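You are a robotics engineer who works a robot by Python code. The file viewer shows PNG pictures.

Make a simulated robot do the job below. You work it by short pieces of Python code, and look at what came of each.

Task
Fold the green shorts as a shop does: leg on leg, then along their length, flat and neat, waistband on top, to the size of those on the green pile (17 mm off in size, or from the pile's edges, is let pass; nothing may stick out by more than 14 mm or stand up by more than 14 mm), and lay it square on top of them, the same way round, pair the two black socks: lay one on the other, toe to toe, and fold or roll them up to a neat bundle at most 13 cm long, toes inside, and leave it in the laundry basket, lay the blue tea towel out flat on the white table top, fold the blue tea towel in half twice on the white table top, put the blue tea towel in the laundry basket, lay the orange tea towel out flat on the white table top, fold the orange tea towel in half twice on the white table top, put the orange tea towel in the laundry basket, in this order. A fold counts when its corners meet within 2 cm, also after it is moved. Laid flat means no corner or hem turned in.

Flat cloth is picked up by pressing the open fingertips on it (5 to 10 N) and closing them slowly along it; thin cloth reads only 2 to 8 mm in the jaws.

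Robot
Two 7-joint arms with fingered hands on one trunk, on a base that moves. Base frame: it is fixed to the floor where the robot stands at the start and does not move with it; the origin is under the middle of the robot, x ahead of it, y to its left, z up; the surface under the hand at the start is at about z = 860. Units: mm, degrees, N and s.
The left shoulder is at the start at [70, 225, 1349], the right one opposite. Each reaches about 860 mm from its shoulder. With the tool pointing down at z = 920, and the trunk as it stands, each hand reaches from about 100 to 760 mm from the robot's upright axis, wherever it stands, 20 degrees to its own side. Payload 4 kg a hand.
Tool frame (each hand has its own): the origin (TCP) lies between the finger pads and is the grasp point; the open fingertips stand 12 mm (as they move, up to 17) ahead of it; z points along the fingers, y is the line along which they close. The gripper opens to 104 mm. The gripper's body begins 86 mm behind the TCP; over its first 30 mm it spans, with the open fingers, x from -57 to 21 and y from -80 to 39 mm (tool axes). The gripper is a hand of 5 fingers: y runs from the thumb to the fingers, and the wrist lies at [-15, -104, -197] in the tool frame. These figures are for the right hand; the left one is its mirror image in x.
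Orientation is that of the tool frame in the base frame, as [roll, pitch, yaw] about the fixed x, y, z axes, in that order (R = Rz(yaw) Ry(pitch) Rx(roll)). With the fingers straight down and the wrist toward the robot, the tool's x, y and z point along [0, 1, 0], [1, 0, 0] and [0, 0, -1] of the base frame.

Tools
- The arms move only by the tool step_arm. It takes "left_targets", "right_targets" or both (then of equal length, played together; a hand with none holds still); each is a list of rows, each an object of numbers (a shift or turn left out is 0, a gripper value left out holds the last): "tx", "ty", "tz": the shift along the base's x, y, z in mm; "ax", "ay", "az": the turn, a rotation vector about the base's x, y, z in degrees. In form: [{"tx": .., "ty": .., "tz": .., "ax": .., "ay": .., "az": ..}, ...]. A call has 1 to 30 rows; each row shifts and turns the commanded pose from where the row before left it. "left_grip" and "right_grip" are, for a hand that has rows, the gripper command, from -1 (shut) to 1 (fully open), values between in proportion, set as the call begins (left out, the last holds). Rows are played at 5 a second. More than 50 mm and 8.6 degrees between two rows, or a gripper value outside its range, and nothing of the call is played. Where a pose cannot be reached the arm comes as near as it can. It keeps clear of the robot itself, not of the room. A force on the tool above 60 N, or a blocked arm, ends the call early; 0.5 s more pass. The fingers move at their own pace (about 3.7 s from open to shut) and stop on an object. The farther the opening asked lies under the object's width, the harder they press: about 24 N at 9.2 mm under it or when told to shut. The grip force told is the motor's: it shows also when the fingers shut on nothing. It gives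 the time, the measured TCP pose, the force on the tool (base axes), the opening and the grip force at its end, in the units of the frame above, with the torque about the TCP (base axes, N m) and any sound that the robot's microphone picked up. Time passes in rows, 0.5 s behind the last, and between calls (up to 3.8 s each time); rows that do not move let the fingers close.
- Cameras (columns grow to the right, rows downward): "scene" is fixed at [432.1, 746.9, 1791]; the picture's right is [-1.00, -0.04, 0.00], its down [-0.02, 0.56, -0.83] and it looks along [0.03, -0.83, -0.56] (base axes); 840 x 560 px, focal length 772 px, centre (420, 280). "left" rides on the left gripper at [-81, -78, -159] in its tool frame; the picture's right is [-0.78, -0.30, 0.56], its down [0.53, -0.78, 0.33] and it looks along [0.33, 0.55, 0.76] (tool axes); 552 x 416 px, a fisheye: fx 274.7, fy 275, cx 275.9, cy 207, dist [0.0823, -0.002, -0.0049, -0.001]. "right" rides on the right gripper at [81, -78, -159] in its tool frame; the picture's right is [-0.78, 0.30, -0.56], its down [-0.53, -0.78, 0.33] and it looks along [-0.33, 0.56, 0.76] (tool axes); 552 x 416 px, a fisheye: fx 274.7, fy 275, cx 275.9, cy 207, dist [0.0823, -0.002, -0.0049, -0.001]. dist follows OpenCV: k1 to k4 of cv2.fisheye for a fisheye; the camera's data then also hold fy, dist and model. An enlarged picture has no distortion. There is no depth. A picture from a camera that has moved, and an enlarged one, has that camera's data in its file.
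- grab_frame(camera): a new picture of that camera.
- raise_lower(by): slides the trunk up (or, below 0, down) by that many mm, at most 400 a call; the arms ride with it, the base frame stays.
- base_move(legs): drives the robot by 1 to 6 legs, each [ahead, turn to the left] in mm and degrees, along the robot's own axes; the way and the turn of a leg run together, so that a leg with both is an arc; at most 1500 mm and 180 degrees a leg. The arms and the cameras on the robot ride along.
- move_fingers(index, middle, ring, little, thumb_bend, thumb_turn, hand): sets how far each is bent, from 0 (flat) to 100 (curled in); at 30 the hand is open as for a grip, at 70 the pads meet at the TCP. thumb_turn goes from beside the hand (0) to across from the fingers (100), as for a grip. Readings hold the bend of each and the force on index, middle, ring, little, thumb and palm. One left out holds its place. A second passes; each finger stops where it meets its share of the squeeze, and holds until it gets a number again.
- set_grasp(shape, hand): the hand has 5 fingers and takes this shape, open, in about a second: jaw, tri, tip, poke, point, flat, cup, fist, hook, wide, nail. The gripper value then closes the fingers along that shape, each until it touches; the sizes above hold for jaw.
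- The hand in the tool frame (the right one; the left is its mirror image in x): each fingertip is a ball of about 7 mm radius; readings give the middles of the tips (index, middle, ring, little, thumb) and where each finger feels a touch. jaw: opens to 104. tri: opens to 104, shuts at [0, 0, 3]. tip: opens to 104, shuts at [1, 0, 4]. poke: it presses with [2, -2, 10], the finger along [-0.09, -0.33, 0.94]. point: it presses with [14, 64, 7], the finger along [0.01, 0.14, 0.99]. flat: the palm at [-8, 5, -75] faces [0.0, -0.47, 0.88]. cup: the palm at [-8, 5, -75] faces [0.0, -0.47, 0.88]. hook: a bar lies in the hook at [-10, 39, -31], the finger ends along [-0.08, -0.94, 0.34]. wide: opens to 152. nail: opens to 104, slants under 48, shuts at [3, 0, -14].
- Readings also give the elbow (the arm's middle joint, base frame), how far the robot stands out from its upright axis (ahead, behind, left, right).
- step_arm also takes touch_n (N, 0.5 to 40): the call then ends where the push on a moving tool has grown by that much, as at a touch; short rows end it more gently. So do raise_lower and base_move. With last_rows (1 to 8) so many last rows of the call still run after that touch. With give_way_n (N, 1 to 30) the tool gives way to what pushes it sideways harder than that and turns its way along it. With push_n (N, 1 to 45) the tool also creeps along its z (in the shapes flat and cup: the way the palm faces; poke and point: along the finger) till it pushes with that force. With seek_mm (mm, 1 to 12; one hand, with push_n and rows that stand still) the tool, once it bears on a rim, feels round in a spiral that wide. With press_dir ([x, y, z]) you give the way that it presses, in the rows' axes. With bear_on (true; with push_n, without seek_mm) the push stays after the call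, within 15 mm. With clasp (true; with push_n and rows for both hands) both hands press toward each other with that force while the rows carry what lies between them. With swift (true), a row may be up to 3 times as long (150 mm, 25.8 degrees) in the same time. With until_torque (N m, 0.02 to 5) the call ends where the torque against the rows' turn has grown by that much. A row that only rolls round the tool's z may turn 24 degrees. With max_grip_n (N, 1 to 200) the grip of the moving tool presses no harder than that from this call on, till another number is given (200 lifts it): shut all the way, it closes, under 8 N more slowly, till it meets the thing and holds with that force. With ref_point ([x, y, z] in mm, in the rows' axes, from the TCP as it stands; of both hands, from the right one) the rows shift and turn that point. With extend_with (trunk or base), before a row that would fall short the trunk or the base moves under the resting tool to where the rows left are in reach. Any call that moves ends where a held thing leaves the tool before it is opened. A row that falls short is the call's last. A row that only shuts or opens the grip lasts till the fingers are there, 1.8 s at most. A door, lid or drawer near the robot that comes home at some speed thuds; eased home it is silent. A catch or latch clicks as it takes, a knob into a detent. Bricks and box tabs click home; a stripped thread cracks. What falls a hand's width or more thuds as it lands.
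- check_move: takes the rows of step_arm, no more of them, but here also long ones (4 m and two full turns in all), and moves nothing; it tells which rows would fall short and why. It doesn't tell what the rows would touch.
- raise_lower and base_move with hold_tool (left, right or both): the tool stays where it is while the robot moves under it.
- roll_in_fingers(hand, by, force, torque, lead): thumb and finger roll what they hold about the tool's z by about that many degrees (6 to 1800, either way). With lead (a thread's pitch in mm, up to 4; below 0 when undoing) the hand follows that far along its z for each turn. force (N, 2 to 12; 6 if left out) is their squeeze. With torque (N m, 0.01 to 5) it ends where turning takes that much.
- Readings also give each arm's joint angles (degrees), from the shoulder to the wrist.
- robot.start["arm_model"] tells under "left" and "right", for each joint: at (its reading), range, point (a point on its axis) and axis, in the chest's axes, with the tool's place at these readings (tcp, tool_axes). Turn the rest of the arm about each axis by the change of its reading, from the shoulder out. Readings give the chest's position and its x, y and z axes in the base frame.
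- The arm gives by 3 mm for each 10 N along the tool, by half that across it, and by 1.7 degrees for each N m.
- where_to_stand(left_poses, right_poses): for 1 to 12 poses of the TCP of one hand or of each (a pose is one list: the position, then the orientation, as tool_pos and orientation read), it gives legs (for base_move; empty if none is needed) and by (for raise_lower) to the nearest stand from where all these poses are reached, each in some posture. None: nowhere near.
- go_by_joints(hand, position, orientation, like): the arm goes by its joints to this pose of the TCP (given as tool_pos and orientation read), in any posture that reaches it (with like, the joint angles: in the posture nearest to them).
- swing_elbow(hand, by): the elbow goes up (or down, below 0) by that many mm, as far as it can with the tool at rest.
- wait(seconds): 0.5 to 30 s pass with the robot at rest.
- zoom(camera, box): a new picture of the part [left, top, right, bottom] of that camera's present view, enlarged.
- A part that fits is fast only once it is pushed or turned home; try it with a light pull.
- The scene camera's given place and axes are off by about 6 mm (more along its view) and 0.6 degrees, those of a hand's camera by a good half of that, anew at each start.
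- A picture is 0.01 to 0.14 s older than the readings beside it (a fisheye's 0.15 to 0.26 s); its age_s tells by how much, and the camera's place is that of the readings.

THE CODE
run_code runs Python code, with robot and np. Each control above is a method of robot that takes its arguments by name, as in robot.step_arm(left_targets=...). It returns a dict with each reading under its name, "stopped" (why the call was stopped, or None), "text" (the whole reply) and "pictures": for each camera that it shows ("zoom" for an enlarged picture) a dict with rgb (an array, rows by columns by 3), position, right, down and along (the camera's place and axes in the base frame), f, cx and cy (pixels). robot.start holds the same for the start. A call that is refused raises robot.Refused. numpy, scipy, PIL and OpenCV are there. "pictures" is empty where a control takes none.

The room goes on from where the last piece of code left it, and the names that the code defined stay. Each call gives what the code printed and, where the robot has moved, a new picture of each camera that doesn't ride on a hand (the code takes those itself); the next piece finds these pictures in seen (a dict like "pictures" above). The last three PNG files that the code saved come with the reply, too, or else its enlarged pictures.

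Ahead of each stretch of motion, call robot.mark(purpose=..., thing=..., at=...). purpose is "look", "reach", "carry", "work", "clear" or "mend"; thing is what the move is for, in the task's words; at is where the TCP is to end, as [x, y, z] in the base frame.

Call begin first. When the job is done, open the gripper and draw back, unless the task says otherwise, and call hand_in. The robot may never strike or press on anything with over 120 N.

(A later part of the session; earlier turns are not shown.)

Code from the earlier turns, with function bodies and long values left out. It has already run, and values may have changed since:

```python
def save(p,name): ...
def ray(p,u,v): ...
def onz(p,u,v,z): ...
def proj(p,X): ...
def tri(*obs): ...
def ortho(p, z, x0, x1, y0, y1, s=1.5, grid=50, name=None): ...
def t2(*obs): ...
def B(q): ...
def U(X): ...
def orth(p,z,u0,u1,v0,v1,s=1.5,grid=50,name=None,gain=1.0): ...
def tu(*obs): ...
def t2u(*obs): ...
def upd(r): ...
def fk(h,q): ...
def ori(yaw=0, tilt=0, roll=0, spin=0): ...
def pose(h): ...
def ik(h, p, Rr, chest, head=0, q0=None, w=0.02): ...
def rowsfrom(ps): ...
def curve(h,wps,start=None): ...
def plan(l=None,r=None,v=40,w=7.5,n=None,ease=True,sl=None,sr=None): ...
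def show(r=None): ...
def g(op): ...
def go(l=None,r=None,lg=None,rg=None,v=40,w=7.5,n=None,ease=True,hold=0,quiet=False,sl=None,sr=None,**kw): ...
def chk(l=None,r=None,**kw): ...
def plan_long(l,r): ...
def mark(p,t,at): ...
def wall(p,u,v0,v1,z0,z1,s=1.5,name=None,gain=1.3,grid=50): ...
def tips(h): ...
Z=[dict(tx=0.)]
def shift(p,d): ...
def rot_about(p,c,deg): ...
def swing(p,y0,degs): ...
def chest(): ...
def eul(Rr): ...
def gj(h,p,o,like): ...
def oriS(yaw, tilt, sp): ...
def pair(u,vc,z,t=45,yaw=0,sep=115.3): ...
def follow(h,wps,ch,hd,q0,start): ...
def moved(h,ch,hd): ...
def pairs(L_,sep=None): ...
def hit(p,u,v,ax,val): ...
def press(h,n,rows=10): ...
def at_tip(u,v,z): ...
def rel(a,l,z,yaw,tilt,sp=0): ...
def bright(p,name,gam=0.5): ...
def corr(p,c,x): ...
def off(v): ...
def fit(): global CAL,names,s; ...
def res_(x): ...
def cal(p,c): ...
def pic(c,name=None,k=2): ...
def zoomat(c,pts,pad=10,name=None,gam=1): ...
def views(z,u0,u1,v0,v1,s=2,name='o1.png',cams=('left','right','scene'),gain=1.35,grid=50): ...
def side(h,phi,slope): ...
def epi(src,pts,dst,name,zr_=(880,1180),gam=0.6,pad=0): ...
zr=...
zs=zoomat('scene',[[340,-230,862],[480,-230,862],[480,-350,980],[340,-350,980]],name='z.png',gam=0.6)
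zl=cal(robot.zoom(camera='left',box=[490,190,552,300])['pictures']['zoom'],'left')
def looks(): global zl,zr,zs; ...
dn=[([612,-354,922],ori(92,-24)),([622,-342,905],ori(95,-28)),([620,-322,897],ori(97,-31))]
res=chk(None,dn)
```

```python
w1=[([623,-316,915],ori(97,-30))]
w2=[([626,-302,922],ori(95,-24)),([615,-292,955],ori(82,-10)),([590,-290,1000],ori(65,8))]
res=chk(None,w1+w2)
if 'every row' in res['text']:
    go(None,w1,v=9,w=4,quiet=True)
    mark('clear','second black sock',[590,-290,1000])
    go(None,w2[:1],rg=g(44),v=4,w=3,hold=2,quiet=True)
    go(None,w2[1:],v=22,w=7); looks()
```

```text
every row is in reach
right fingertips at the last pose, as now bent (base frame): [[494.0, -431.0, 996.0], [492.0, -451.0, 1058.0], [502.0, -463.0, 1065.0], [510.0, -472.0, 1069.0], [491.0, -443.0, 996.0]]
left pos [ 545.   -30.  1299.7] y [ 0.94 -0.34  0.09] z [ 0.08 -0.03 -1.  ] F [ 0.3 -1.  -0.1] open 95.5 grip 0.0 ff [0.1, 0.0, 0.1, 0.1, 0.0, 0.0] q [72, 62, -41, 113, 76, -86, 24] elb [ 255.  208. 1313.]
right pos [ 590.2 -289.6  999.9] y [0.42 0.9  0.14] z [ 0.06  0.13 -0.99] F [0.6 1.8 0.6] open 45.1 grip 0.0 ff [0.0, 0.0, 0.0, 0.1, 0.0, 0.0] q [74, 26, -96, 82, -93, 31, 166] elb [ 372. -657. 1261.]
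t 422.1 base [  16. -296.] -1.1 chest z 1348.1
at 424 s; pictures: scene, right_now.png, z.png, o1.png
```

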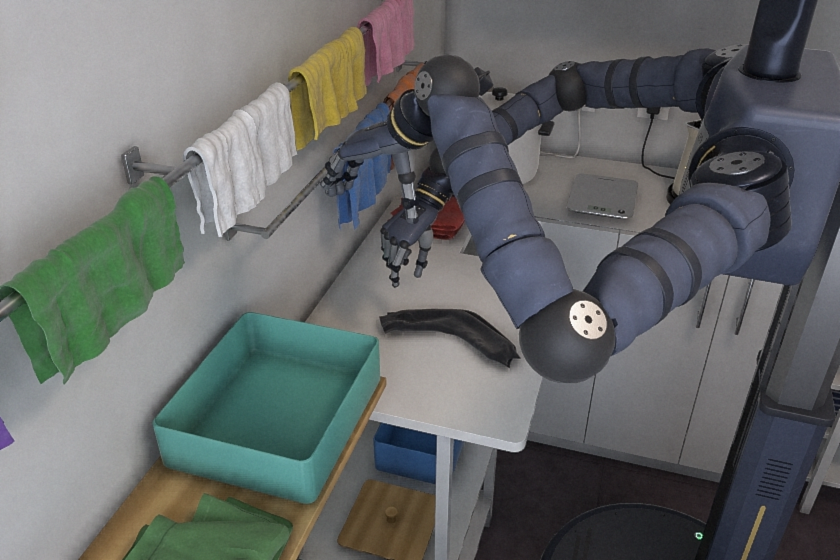

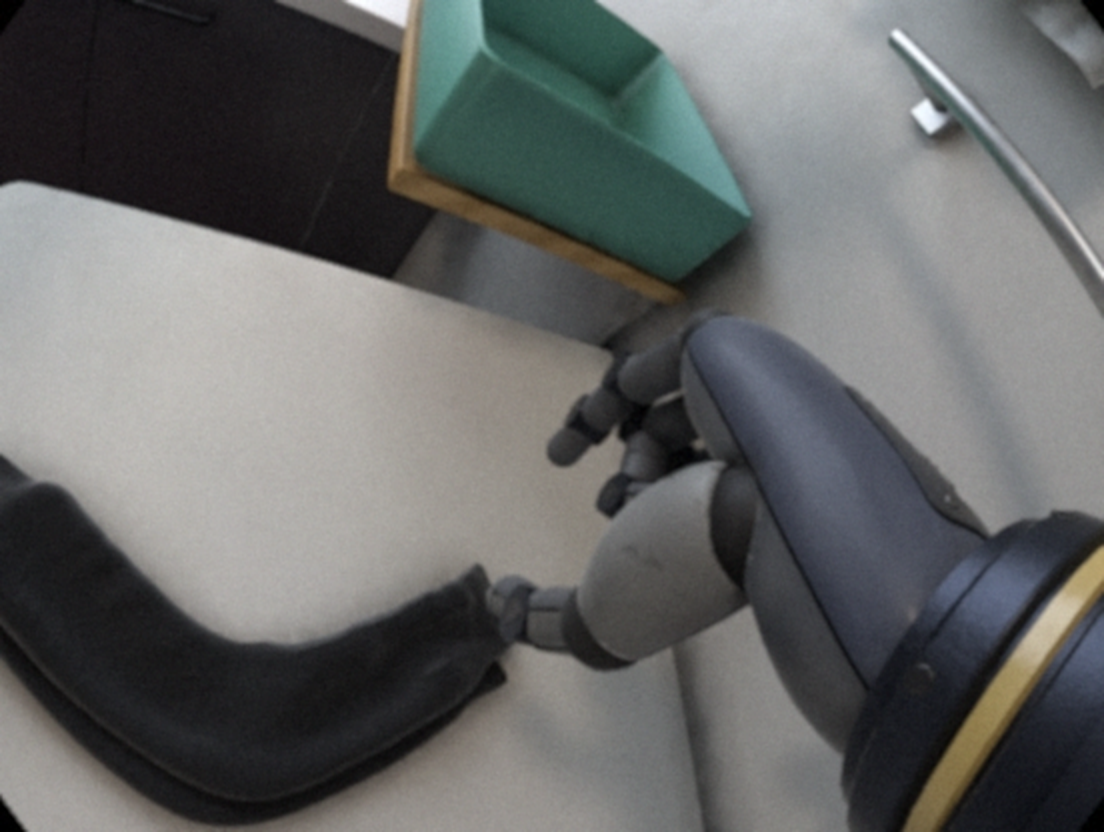

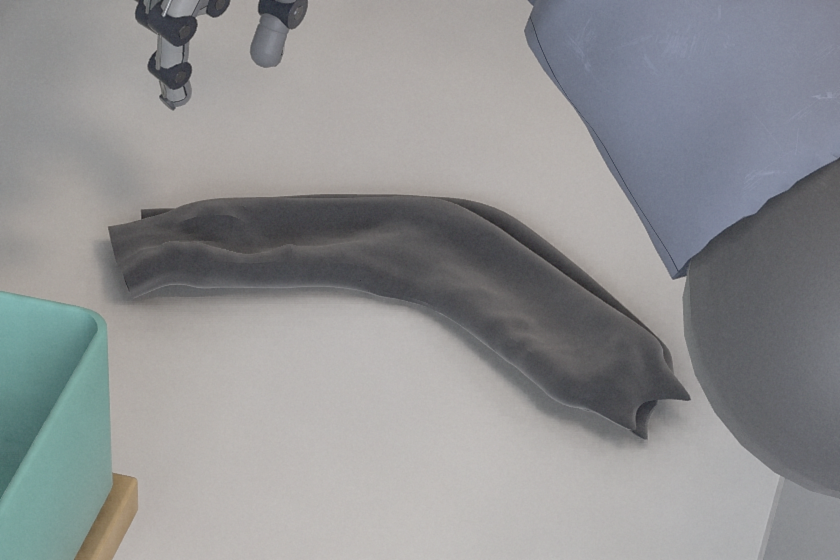

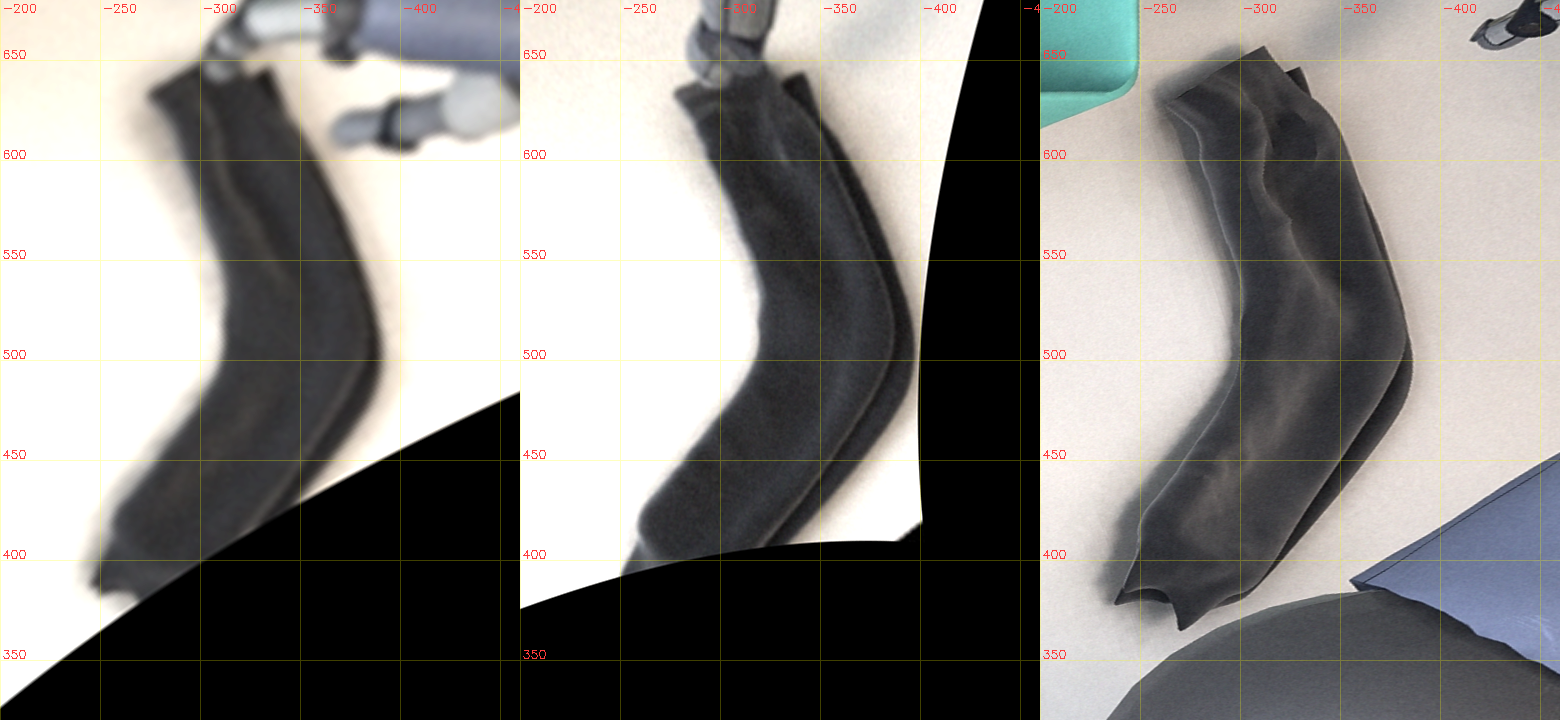

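```python
import cv2
out=np.array([(380,-250),(400,-256),(420,-258),(495,-316),(515,-321),(540,-316),(632,-278),(654,-318),(646,-343),(600,-366),(530,-397),(505,-400),(485,-394),(390,-317),(379,-300),(367,-274),(384,-266)],float)
from matplotlib.path import Path as MP
```

```text
Traceback (most recent call last):
  File "code111", line 3, in <module>
    from matplotlib.path import Path as MP
ModuleNotFoundError: No module named 'matplotlib'
at 424 s; pictures: none, as the robot has not moved
```

```python
def inside(poly,step=2.):
    gx,gy=np.meshgrid(np.arange(poly[:,0].min(),poly[:,0].max(),step),np.arange(poly[:,1].min(),poly[:,1].max(),step))
    pts=np.c_[gx.ravel(),gy.ravel()]; c=poly.astype(np.float32).reshape(-1,1,2)
    return pts[[cv2.pointPolygonTest(c,(float(a),float(b)),False)>=0 for a,b in pts]]
def d2(a): return np.array([np.cos(np.radians(a)),np.sin(np.radians(a))])
def fold2d(pts,c,az,r):
    # folds the side behind the line (c, normal az) over; r = radius of the loop
    n=d2(az); t=(pts-c)@n; q=pts.copy(); h=np.pi*r/2
    tn=np.where(t>h,t,np.where(t<-h,-t,h-r*np.sin((h-t)/r)))
    return q+np.outer(tn-t,n), t<0
S=inside(out); T0=np.array([375,-262.]); H0=np.array([510,-363.])
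best=[]
for s1 in (82,90,98):
  for a1 in (-38,-30,-22):
    for s2 in (200,208,216):
      for a2 in (-6,0,6,12):
        c1=T0+s1*d2(-37); c2=H0+(s2-169)*d2(23)
        A,m1=fold2d(S,c1,a1,9); A2,m2=fold2d(A,c2,a2,14)
        (cx,cy),(w,h),ang=cv2.minAreaRect(A2.astype(np.float32)); hull=cv2.convexHull(A2.astype(np.float32))[:,0]
        dm=np.max(np.linalg.norm(hull[:,None]-hull[None],axis=2))
        best.append((round(dm),round(max(w,h)),round(min(w,h)),s1,a1,s2,a2))
best.sort(); print(best[:12])
def ptcp(h,tip,R): return np.array(tip,float)-R@np.array([14*(1 if h=='right' else -1),64,7.])
oD=ori(-38,-14); oG=ori(-34,50)
def tcp_idx(tip,R,op): return np.array(tip,float)-R@np.array([0,op/2+6.5,4.])
pD=tcp_idx([432,-306,900],oD,62); print(pD)
oP=ori(80,22)
wl=[([470,-170,1120],ori(-30,-5)),(pD+[0,0,15],oD),(pD+[0,0,-25],oD),(pD+[-96,75,-25],oD),([290,-195,885],ori(-35,25)),([308,-211,871],oG),([330,-226,925],ori(-30,20)),([387,-254,905],ori(-22,-25))]
wr=[([540,-340,1010],ori(72,15))]+[(ptcp('right',[455,-330,960],oP),oP)]*3+[(ptcp('right',[450,-290,875],oP),oP)]*4
res=chk(wl,wr)
```

```text
[(120, 118, 91, 98, -30, 216, 12), (123, 112, 102, 98, -22, 216, 12), (123, 123, 90, 98, -38, 216, 12), (124, 109, 101, 98, -22, 216, 6), (124, 113, 95, 98, -30, 216, 6), (124, 119, 95, 98, -38, 216, 6), (125, 121, 95, 90, -30, 216, 6), (126, 112, 103, 98, -22, 208, 12), (126, 122, 86, 98, -38, 208, 12), (126, 123, 87, 98, -30, 208, 12), (126, 123, 90, 90, -30, 208, 12), (126, 124, 87, 90, -38, 208, 12)]
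[ 404.08991823 -284.19425428  912.95325399]
every row is in reach
left fingertips at the last pose, as now bent (base frame): [[343.0, -385.0, 878.0], [353.0, -371.0, 877.0], [365.0, -358.0, 880.0], [378.0, -349.0, 898.0], [262.0, -315.0, 928.0]]
right fingertips at the last pose, as now bent (base frame): [[354.0, -436.0, 865.0], [341.0, -485.0, 900.0], [353.0, -497.0, 906.0], [362.0, -506.0, 912.0], [331.0, -486.0, 844.0]]
at 426 s; pictures: scene
```

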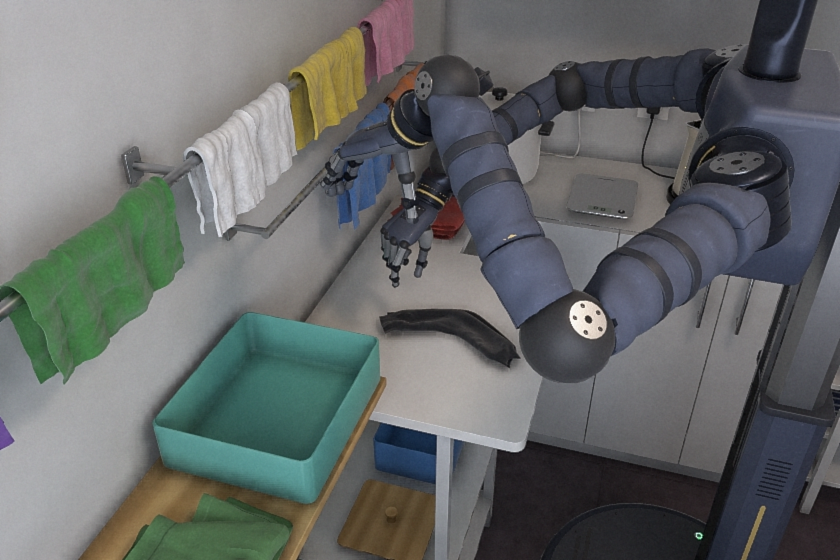

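```python
mark('reach','two black socks',pD)
upd(robot.set_grasp(shape='tip',hand='left')); upd(robot.set_grasp(shape='point',hand='right'))
pW=ptcp('right',[490,-420,940],oP)
wl=[([470,-170,1120],ori(-30,-5)),(pD+[0,0,8],oD)]
wr=[([535,-400,1010],ori(72,15)),(pW,oP)]
res=chk(wl,wr)
if 'every row' in res['text']:
    go(wl,wr,lg=g(62),v=40,w=7.5)
    print(tips('left'),tips('right'))
    pic('right','right_now.png'); pic('left','left_now.png')
    zs=zoomat('scene',[[300,-180,862],[660,-230,862],[660,-380,930],[300,-380,930]],name='z.png',gam=0.6)
```

```text
every row is in reach
left fingertips at the last pose, as now bent (base frame): [[346.0, -428.0, 905.0], [326.0, -383.0, 967.0], [337.0, -371.0, 976.0], [347.0, -366.0, 983.0], [279.0, -335.0, 933.0]]
right fingertips at the last pose, as now bent (base frame): [[359.0, -537.0, 948.0], [343.0, -626.0, 969.0], [355.0, -637.0, 975.0], [366.0, -644.0, 975.0], [338.0, -571.0, 960.0]]
left pos [ 404.1 -284.5  920.3] y [ 0.76 -0.6  -0.24] z [-0.19  0.14 -0.97] F [ 0.3 -0.2  1.6] open 64.3 grip 0.0 ff [0.1, 0.0, 0.0, 0.1, 0.1, 0.0] q [43, 29, -78, 113, 32, -76, 42] elb [ 297.   63. 1132.]
right pos [ 492.5 -483.5  922.8] y [0.16 0.91 0.38] z [ 0.06  0.37 -0.93] F [0.5 1.3 1.2] open 0.0 grip 0.1 ff [0.1, 0.0, 0.1, 0.0, 0.0, 0.0] q [42, 53, -71, 84, -47, 45, 88] elb [ 225. -781. 1194.]
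t 431.8 base [  16. -296.] -1.1 chest z 1347.4
[[ 433.2 -306.8  906.6]
 [ 417.3 -282.1  967.3]
 [ 425.2 -269.2  975. ]
 [ 432.3 -259.2  983. ]
 [ 373.7 -260.5  927.3]] [[ 488.8 -423.6  946.7]
 [ 498.3 -512.5  972.4]
 [ 511.1 -519.6  976.5]
 [ 523.2 -523.7  980.3]
 [ 478.2 -462.3  959.3]]
at 432 s; pictures: scene, right_now.png, left_now.png, z.png
```

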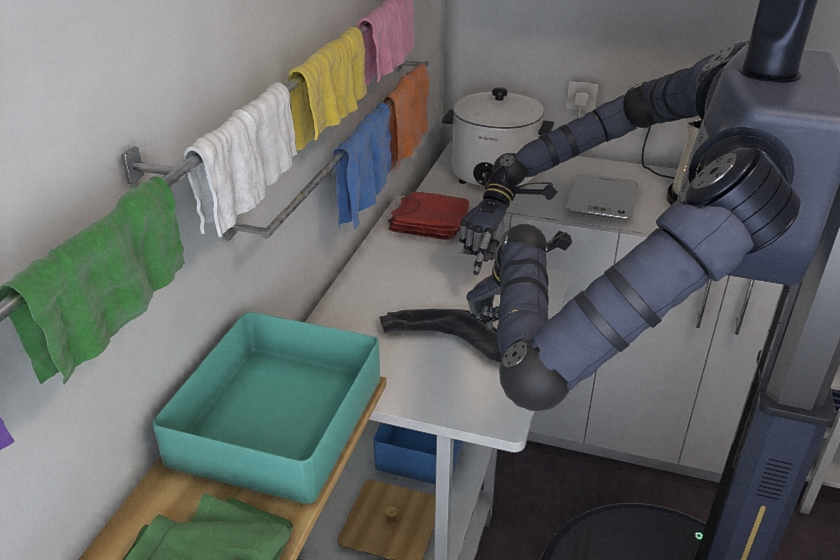

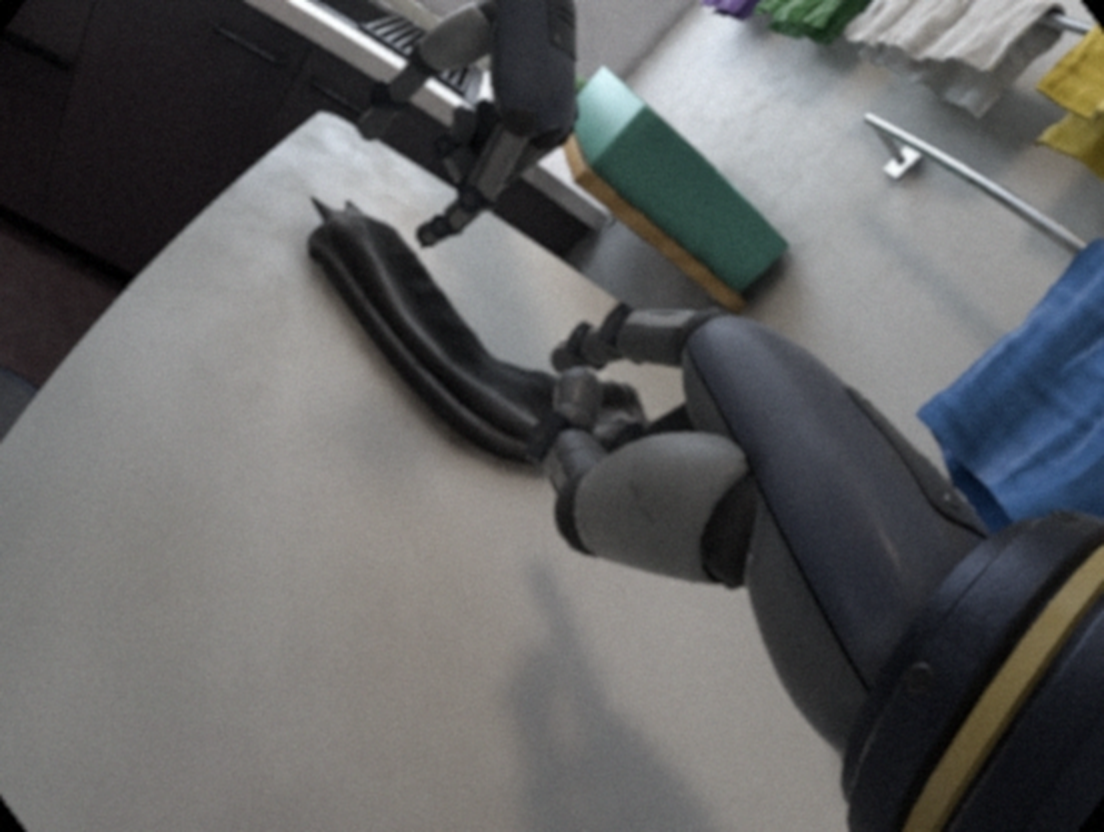

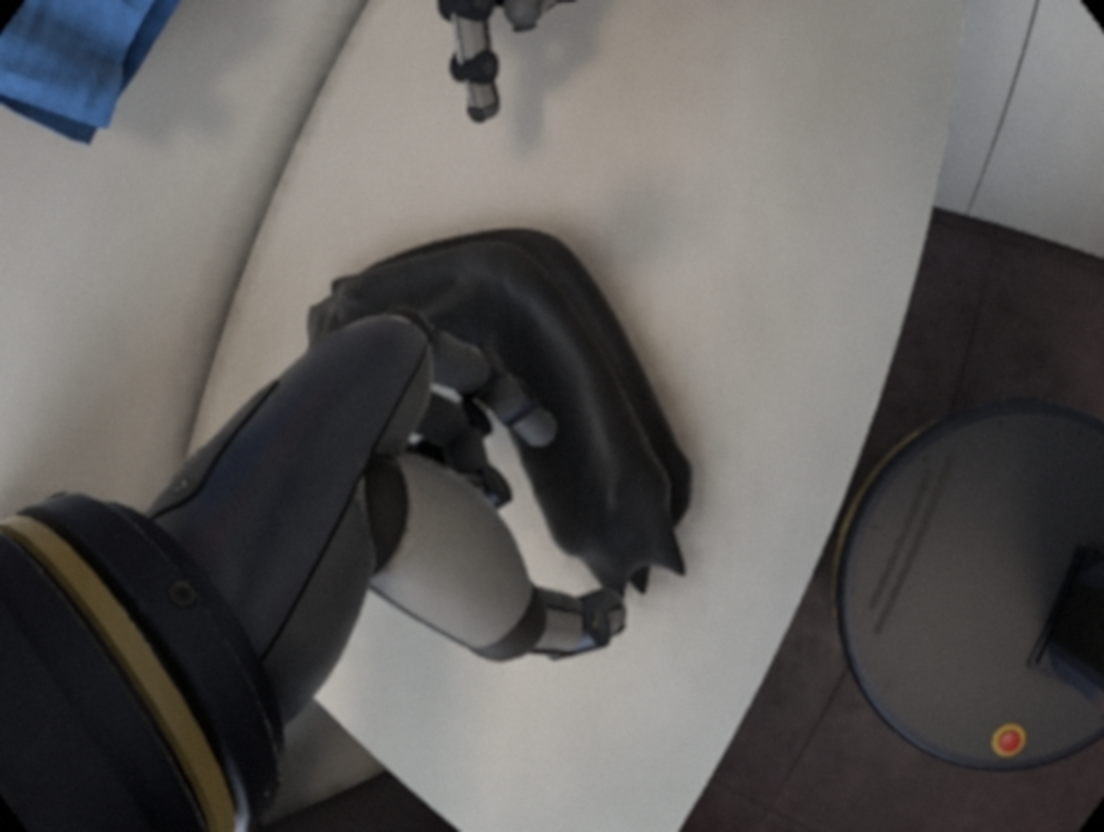

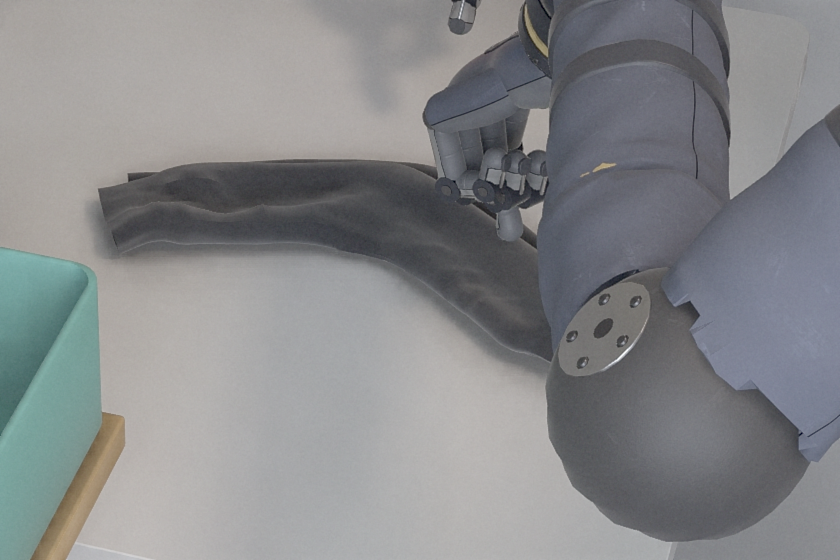

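```python
p,R=pose('left')
mark('work','two black socks',p+[-96,75,-32])
go([(p+[-1,0,-27],oD)],None,v=14,quiet=True)
r=upd(robot.step_arm(left_targets=Z*4,push_n=4,press_dir=[0,0,-1])); show(r); print(tips('left'))
p,R=pose('left')
d=B(np.array([-95,74,0.]))
n=14; wts=np.sin(np.pi*(np.arange(n)+.5)/n)**0.7; wts/=wts.sum()
r=upd(robot.step_arm(left_targets=[dict(tx=float(d[0]*k),ty=float(d[1]*k)) for k in wts],push_n=4,press_dir=[0,0,-1])); show(r); print(tips('left'))
pic('right','right_now.png'); pic('left','left_now.png')
views(874,240,600,-400,-140,s=2,name='o1.png',gain=1.6)
```

```text
left pos [ 403.3 -283.7  891.7] y [ 0.76 -0.6  -0.25] z [-0.19  0.16 -0.97] F [-0.1 -1.1  1.4] open 64.3 grip 0.0 ff [0.0, 0.0, 0.1, 0.1, 0.0, 0.0] q [42, 28, -80, 109, 30, -72, 42] elb [ 293.   60. 1126.]
right pos [ 492.7 -483.6  922.8] y [0.17 0.91 0.38] z [ 0.06  0.37 -0.93] F [0.5 1.4 1.1] open 0.0 grip 0.1 ff [0.0, 0.0, 0.1, 0.0, 0.1, 0.0] q [42, 53, -71, 84, -48, 45, 88] elb [ 225. -781. 1195.]
t 434.0 base [  16. -296.] -1.1 chest z 1347.5
[[ 432.3 -305.8  877.6]
 [ 416.7 -281.9  938.7]
 [ 424.6 -269.   946.5]
 [ 431.7 -259.2  954.6]
 [ 372.9 -259.8  899.1]]
left pos [ 308.7 -210.8  884.4] y [ 0.77 -0.6  -0.24] z [-0.19  0.15 -0.97] F [ 1.7 -1.5  3.3] open 63.4 grip 0.0 ff [0.1, 0.0, 0.0, 0.0, 0.1, 0.0] q [31, 44, -83, 127, 19, -71, 48] elb [ 223.  139. 1135.]
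right pos [ 492.6 -483.7  922.8] y [0.17 0.91 0.38] z [ 0.06  0.37 -0.93] F [0.5 1.3 1. ] open 0.0 grip 0.0 ff [0.1, 0.1, 0.0, 0.0, 0.1, 0.0] q [42, 53, -71, 84, -48, 45, 88] elb [ 225. -781. 1195.]
t 437.3 base [  16. -296.] -1.1 chest z 1347.5
[[ 337.8 -232.9  870.7]
 [ 321.7 -208.5  931.5]
 [ 329.5 -195.6  939.2]
 [ 336.6 -185.7  947.3]
 [ 278.2 -186.9  891.4]]
at 437 s; pictures: scene, right_now.png, left_now.png, o1.png
```

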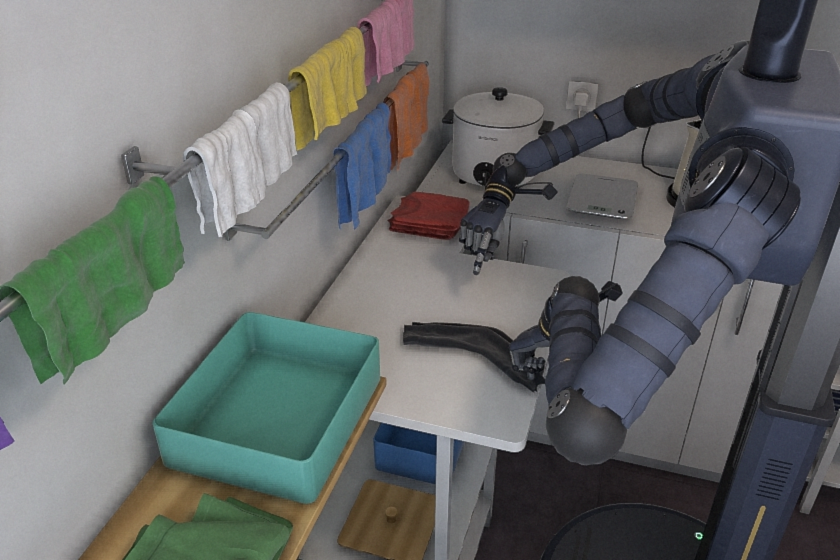

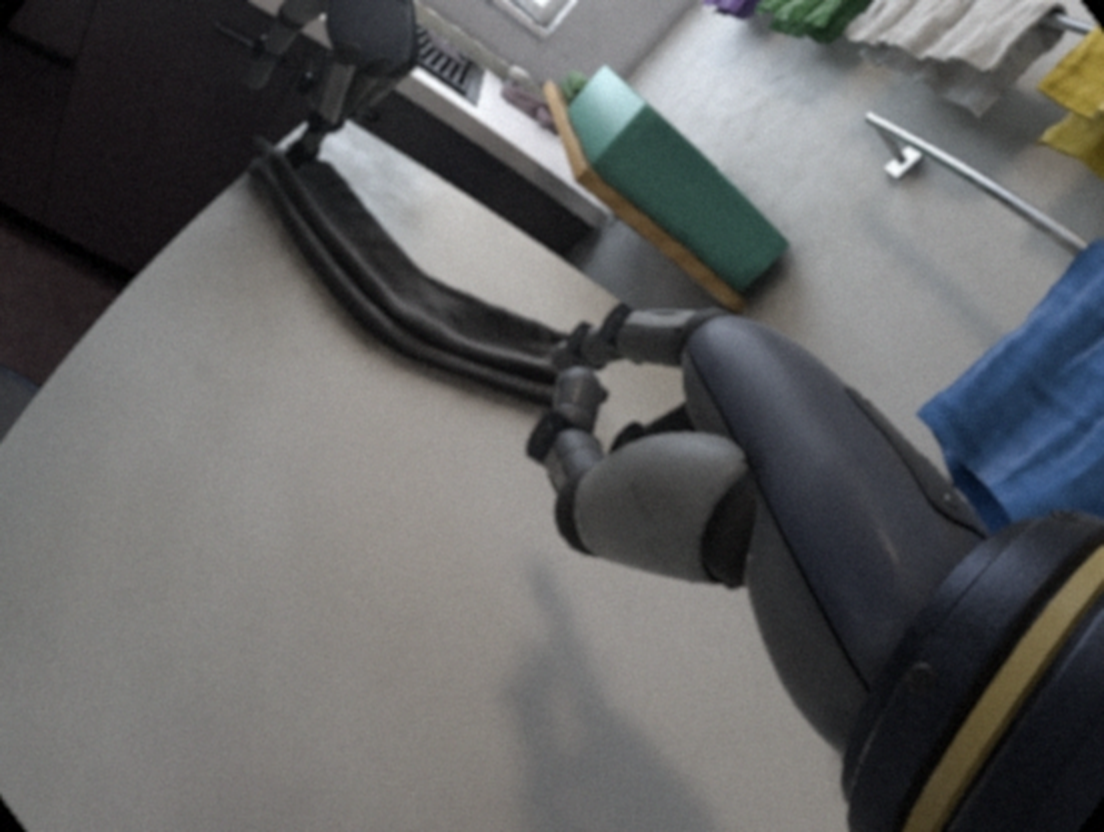

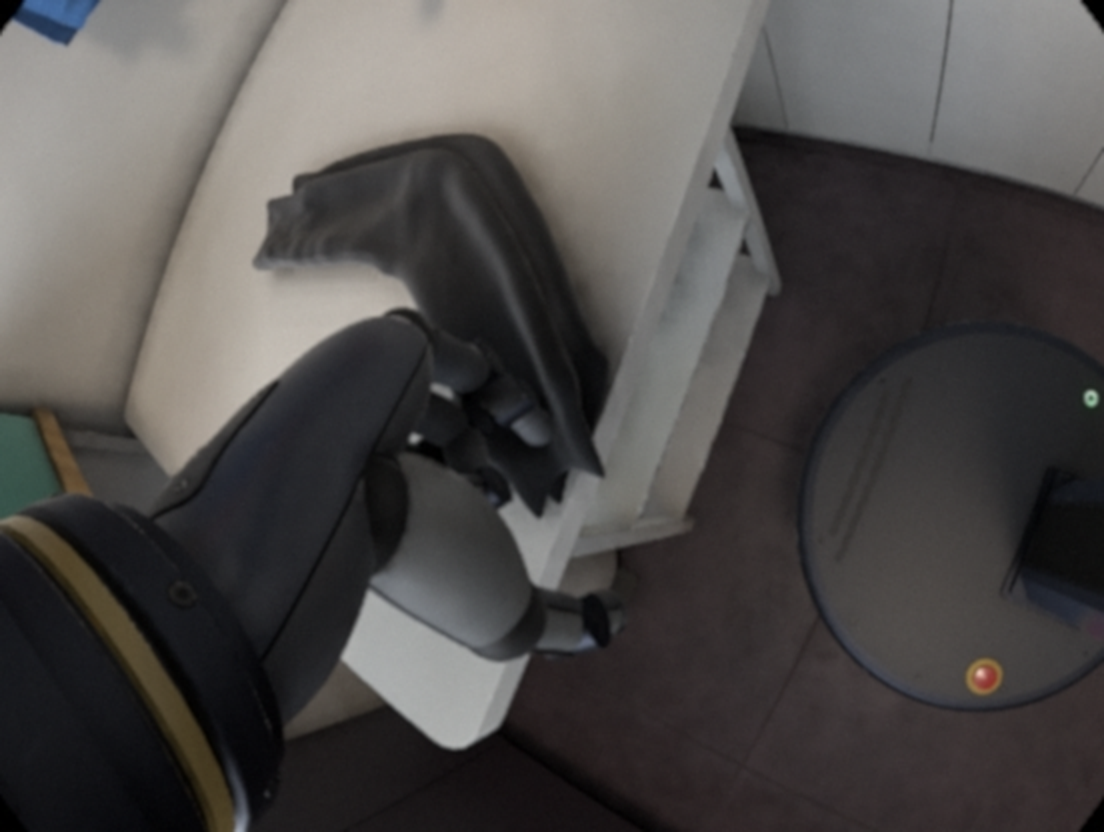

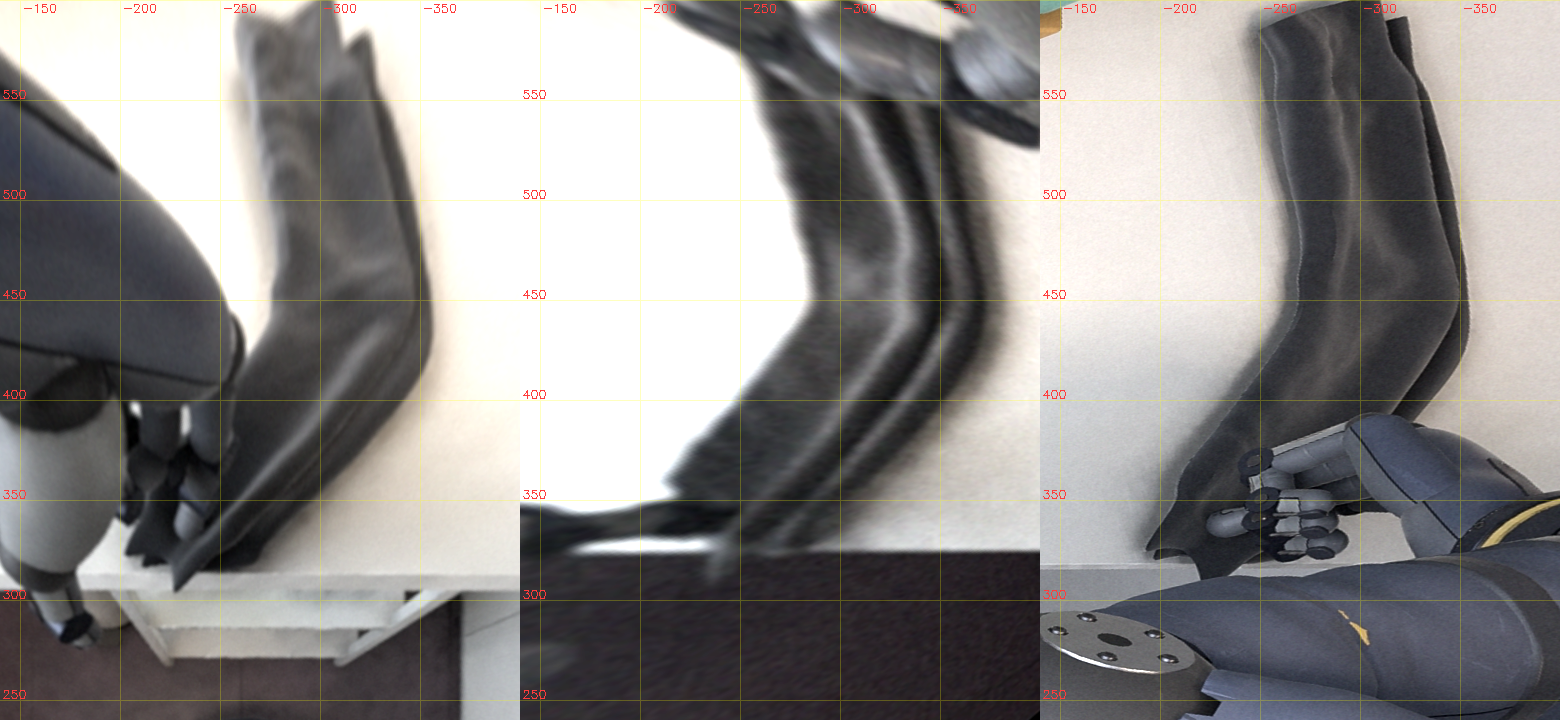

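```python
oG=ori(-36,50)
p,R=pose('left')
wl=[(p+[-4,3,26],ori(-38,-5)),([288,-193,895],ori(-37,25)),([286,-190,864],oG)]
wr=[(ptcp('right',[490,-380,925],oP),oP),(ptcp('right',[488,-330,898],oP),oP),(ptcp('right',[488,-320,870],oP),oP)]
res=chk(wl,wr)
if 'every row' in res['text']:
    mark('reach','two black socks',[306,-205,872])
    go(wl,wr,lg=g(85),v=22,w=7.5,quiet=True)
    r=upd(robot.step_arm(right_targets=Z*7,push_n=4,press_dir=[0,0,-1])); show(r); print(tips('right'),tips('left'))
    pic('right','right_now.png'); pic('left','left_now.png')
```

```text
every row is in reach
left fingertips at the last pose, as now bent (base frame): [[241.0, -281.0, 889.0], [207.0, -223.0, 891.0], [215.0, -207.0, 893.0], [220.0, -195.0, 897.0], [210.0, -241.0, 831.0]]
right fingertips at the last pose, as now bent (base frame): [[383.0, -441.0, 876.0], [368.0, -530.0, 903.0], [380.0, -540.0, 906.0], [390.0, -547.0, 910.0], [363.0, -476.0, 889.0]]
left pos [ 285.  -189.5  862.5] y [ 0.52 -0.38  0.76] z [ 0.61 -0.45 -0.65] F [2.5 1.6 1.3] open 86.7 grip 0.1 ff [0.1, 0.1, 0.0, 0.1, 0.0, 0.0] q [-5, 51, -78, 101, -116, -54, 140] elb [  77.  170. 1128.]
right pos [ 491.5 -382.7  845. ] y [0.15 0.91 0.38] z [ 0.07  0.37 -0.93] F [0.2 1.7 3.1] open 0.0 grip 0.0 ff [0.0, 0.0, 0.1, 0.0, 0.1, 0.0] q [39, 37, -75, 74, -52, 36, 86] elb [ 255. -712. 1137.]
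t 442.0 base [  16. -296.] -1.1 chest z 1348.3
[[ 487.3 -321.6  869.5]
 [ 497.1 -411.6  894.7]
 [ 509.9 -418.5  898.9]
 [ 522.1 -422.5  902.8]
 [ 476.8 -361.6  881.3]] [[ 313.4 -210.6  897.7]
 [ 260.1 -158.9  891.4]
 [ 262.7 -142.2  893.1]
 [ 263.9 -128.   896.2]
 [ 260.6 -171.5  820.6]]
at 442 s; pictures: scene, right_now.png, left_now.png
```

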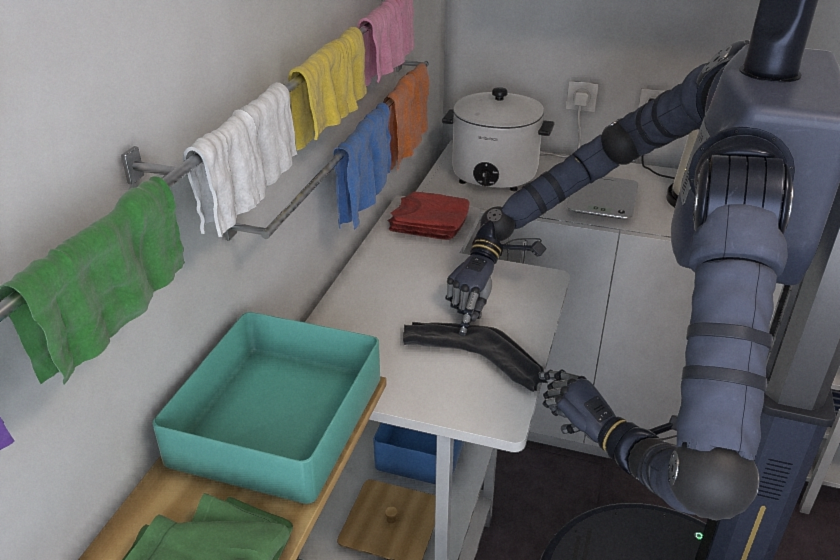

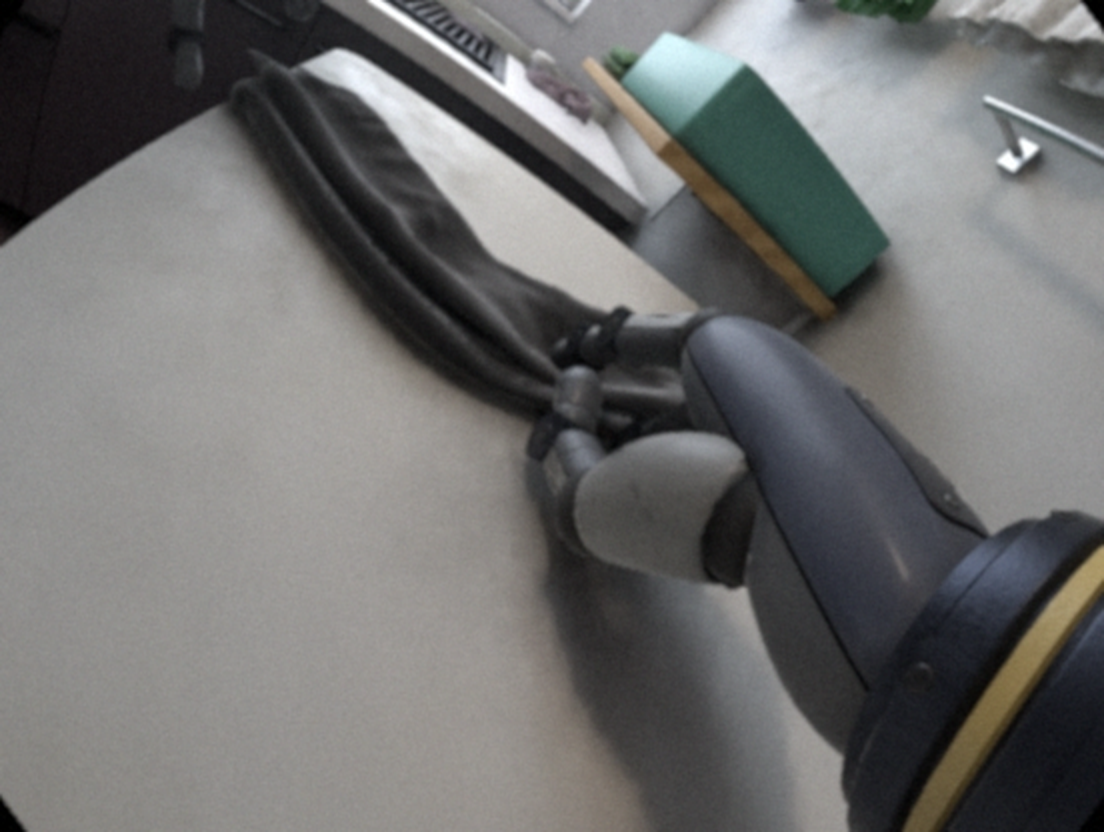

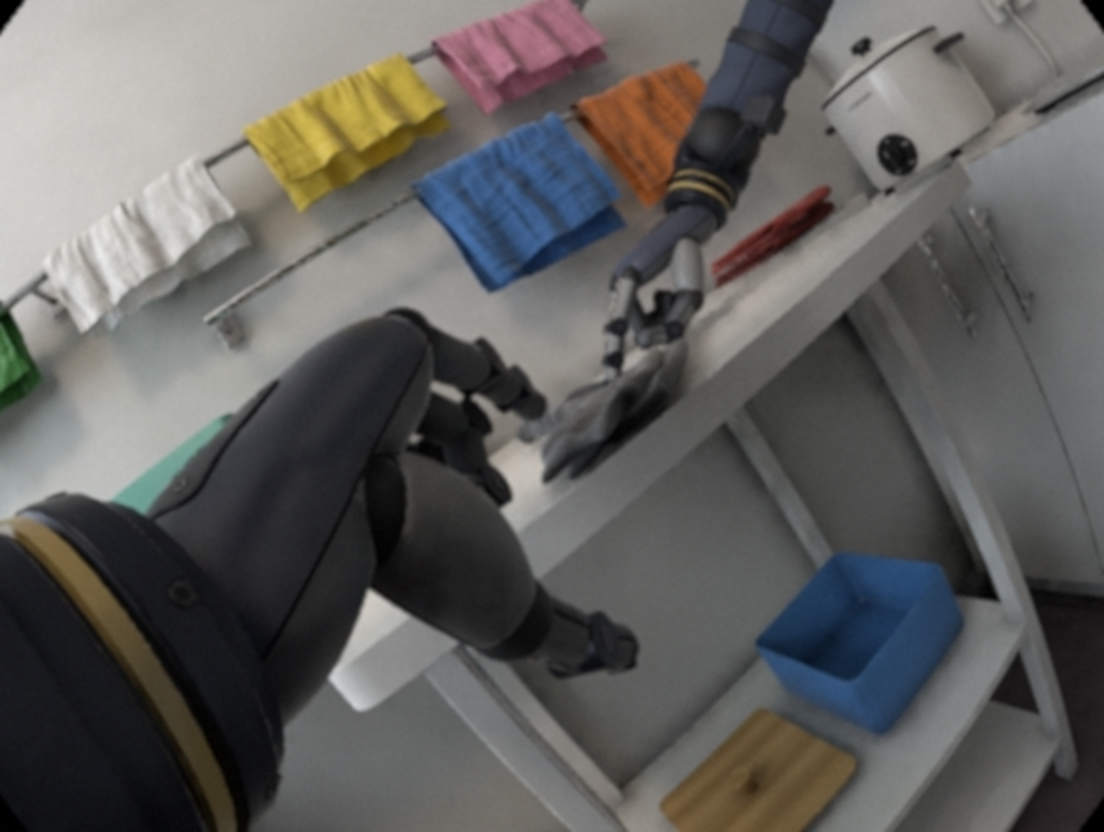

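```python
def slide(h,dx,dy,n=8,N=4,yaw=0,ref=None):
    d=B(np.array([dx,dy,0.])); wts=np.sin(np.pi*(np.arange(n)+.5)/n)**0.7; wts/=wts.sum()
    kw={}
    if ref is not None: kw['ref_point']=[float(x) for x in B(np.array(ref,float))]
    r=upd(robot.step_arm(**{h+'_targets':[dict(tx=float(d[0]*k),ty=float(d[1]*k),az=float(yaw*k)) for k in wts]},push_n=N,press_dir=[0,0,-1],**kw)); show(r); return r
mark('work','two black socks',pose('right')[0]+[-35,27,0])
slide('right',-35,27); print(tips('right')[0])
zs=zoomat('scene',[[250,-150,830],[400,-150,862],[400,-280,910],[250,-280,910]],name='z.png',gam=0.6)
zl=cal(robot.zoom(camera='left',box=[220,150,370,350])['pictures']['zoom'],'left'); bright(zl,'z2.png',0.6)
views(874,240,600,-400,-140,s=2,name='o1.png',gain=1.6,cams=('right','scene'))
```

```text
left pos [ 285.2 -189.5  862.5] y [ 0.52 -0.38  0.76] z [ 0.61 -0.45 -0.65] F [2.4 1.6 1.3] open 86.7 grip 0.0 ff [0.0, 0.0, 0.0, 0.0, 0.1, 0.0] q [-5, 51, -78, 101, -116, -54, 140] elb [  77.  170. 1128.]
right pos [ 456.7 -355.8  845.4] y [0.16 0.91 0.38] z [ 0.07  0.37 -0.93] F [0.5 1.9 3.1] open 0.0 grip 0.0 ff [0.0, 0.0, 0.1, 0.1, 0.0, 0.0] q [38, 38, -79, 82, -56, 29, 90] elb [ 247. -718. 1137.]
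t 444.0 base [  16. -296.] -1.1 chest z 1348.3
[ 452.8 -296.2  869.8]
at 444 s; pictures: scene, z.png, z2.png, o1.png
```

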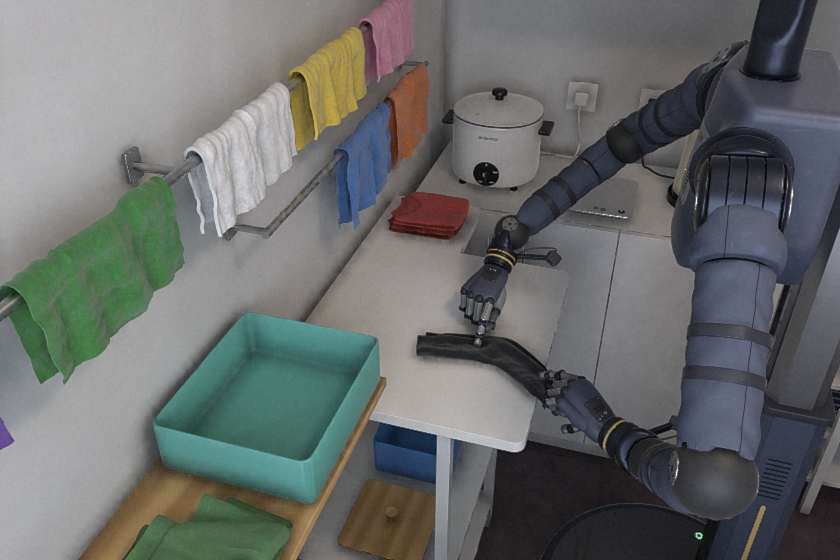

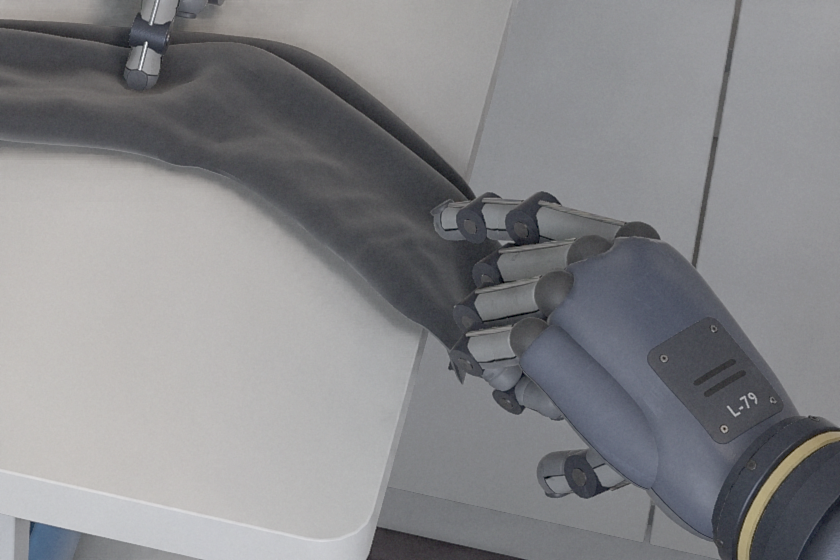

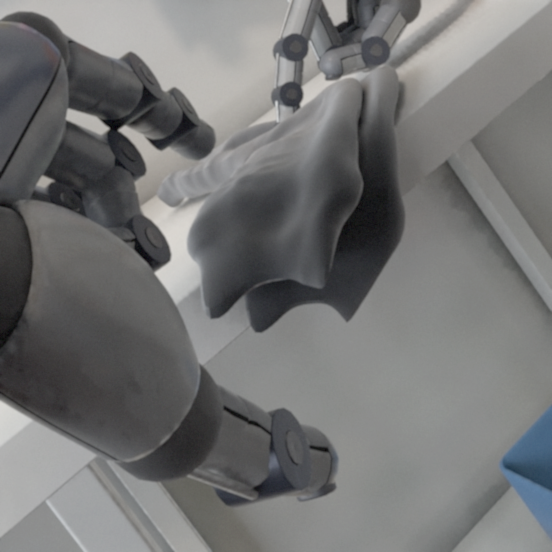

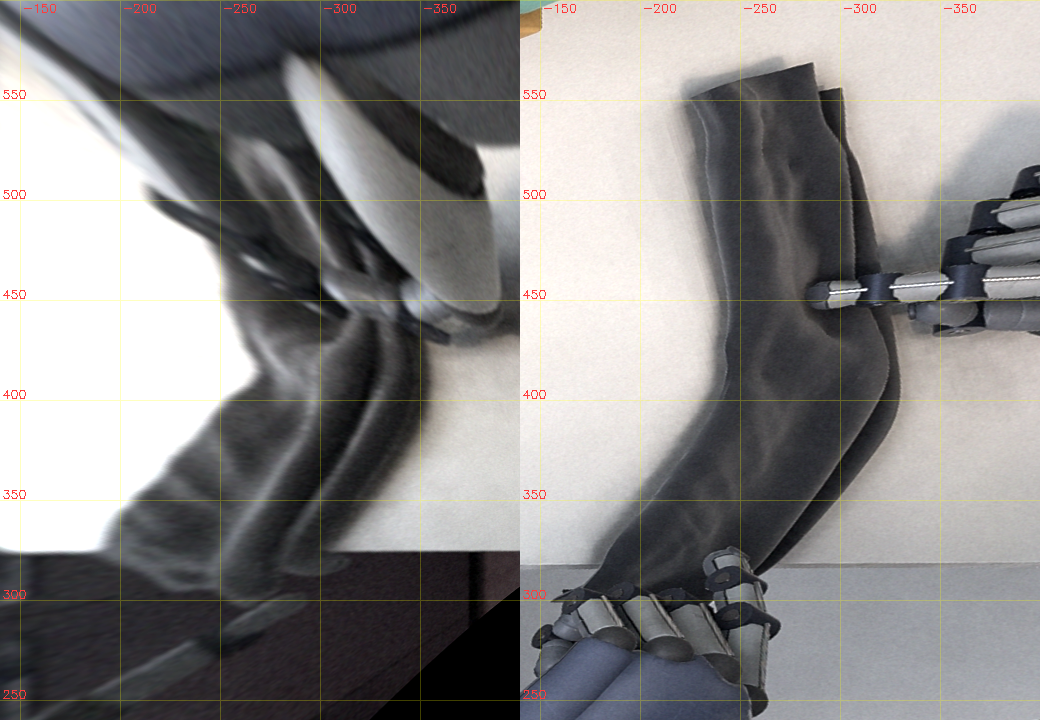

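```python
wl=[([304,-209,868],oG)]
res=chk(wl,None)
if 'every row' in res['text']:
    go(wl,None,lg=g(50),v=8,quiet=True)
    go(wl,None,lg=-1,n=1,hold=7,max_grip_n=20)
    zs=zoomat('scene',[[250,-150,830],[400,-150,862],[400,-280,910],[250,-280,910]],name='z.png',gam=0.6)
    zl=cal(robot.zoom(camera='left',box=[220,150,370,350])['pictures']['zoom'],'left'); bright(zl,'z2.png',0.6)
    print(tips('left'))
```

```text
every row is in reach
left fingertips at the last pose, as now bent (base frame): [[259.0, -310.0, 904.0], [220.0, -247.0, 897.0], [227.0, -231.0, 898.0], [233.0, -218.0, 902.0], [218.0, -259.0, 827.0]]
left pos [ 303.9 -209.4  868. ] y [ 0.52 -0.38  0.77] z [ 0.62 -0.45 -0.64] F [2.7 1.5 1.3] open 0.0 grip 4.3 ff [0.0, 0.0, 0.1, 0.0, 0.0, 0.1] q [-4, 49, -77, 102, -114, -51, 137] elb [  81.  160. 1117.]
right pos [ 456.4 -355.6  845.2] y [0.15 0.91 0.38] z [ 0.07  0.37 -0.92] F [-0.1  1.6  3.9] open 0.0 grip 0.1 ff [0.1, 0.0, 0.0, 0.1, 0.0, 0.0] q [38, 38, -78, 82, -55, 29, 90] elb [ 247. -718. 1136.]
t 447.7 base [  16. -296.] -1.1 chest z 1348.3
[[ 310.6 -214.7  869.9]
 [ 278.2 -179.6  895.7]
 [ 280.9 -162.4  898.6]
 [ 282.3 -149.5  901.2]
 [ 301.3 -208.1  858.4]]
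at 448 s; pictures: scene, z.png, z2.png
```

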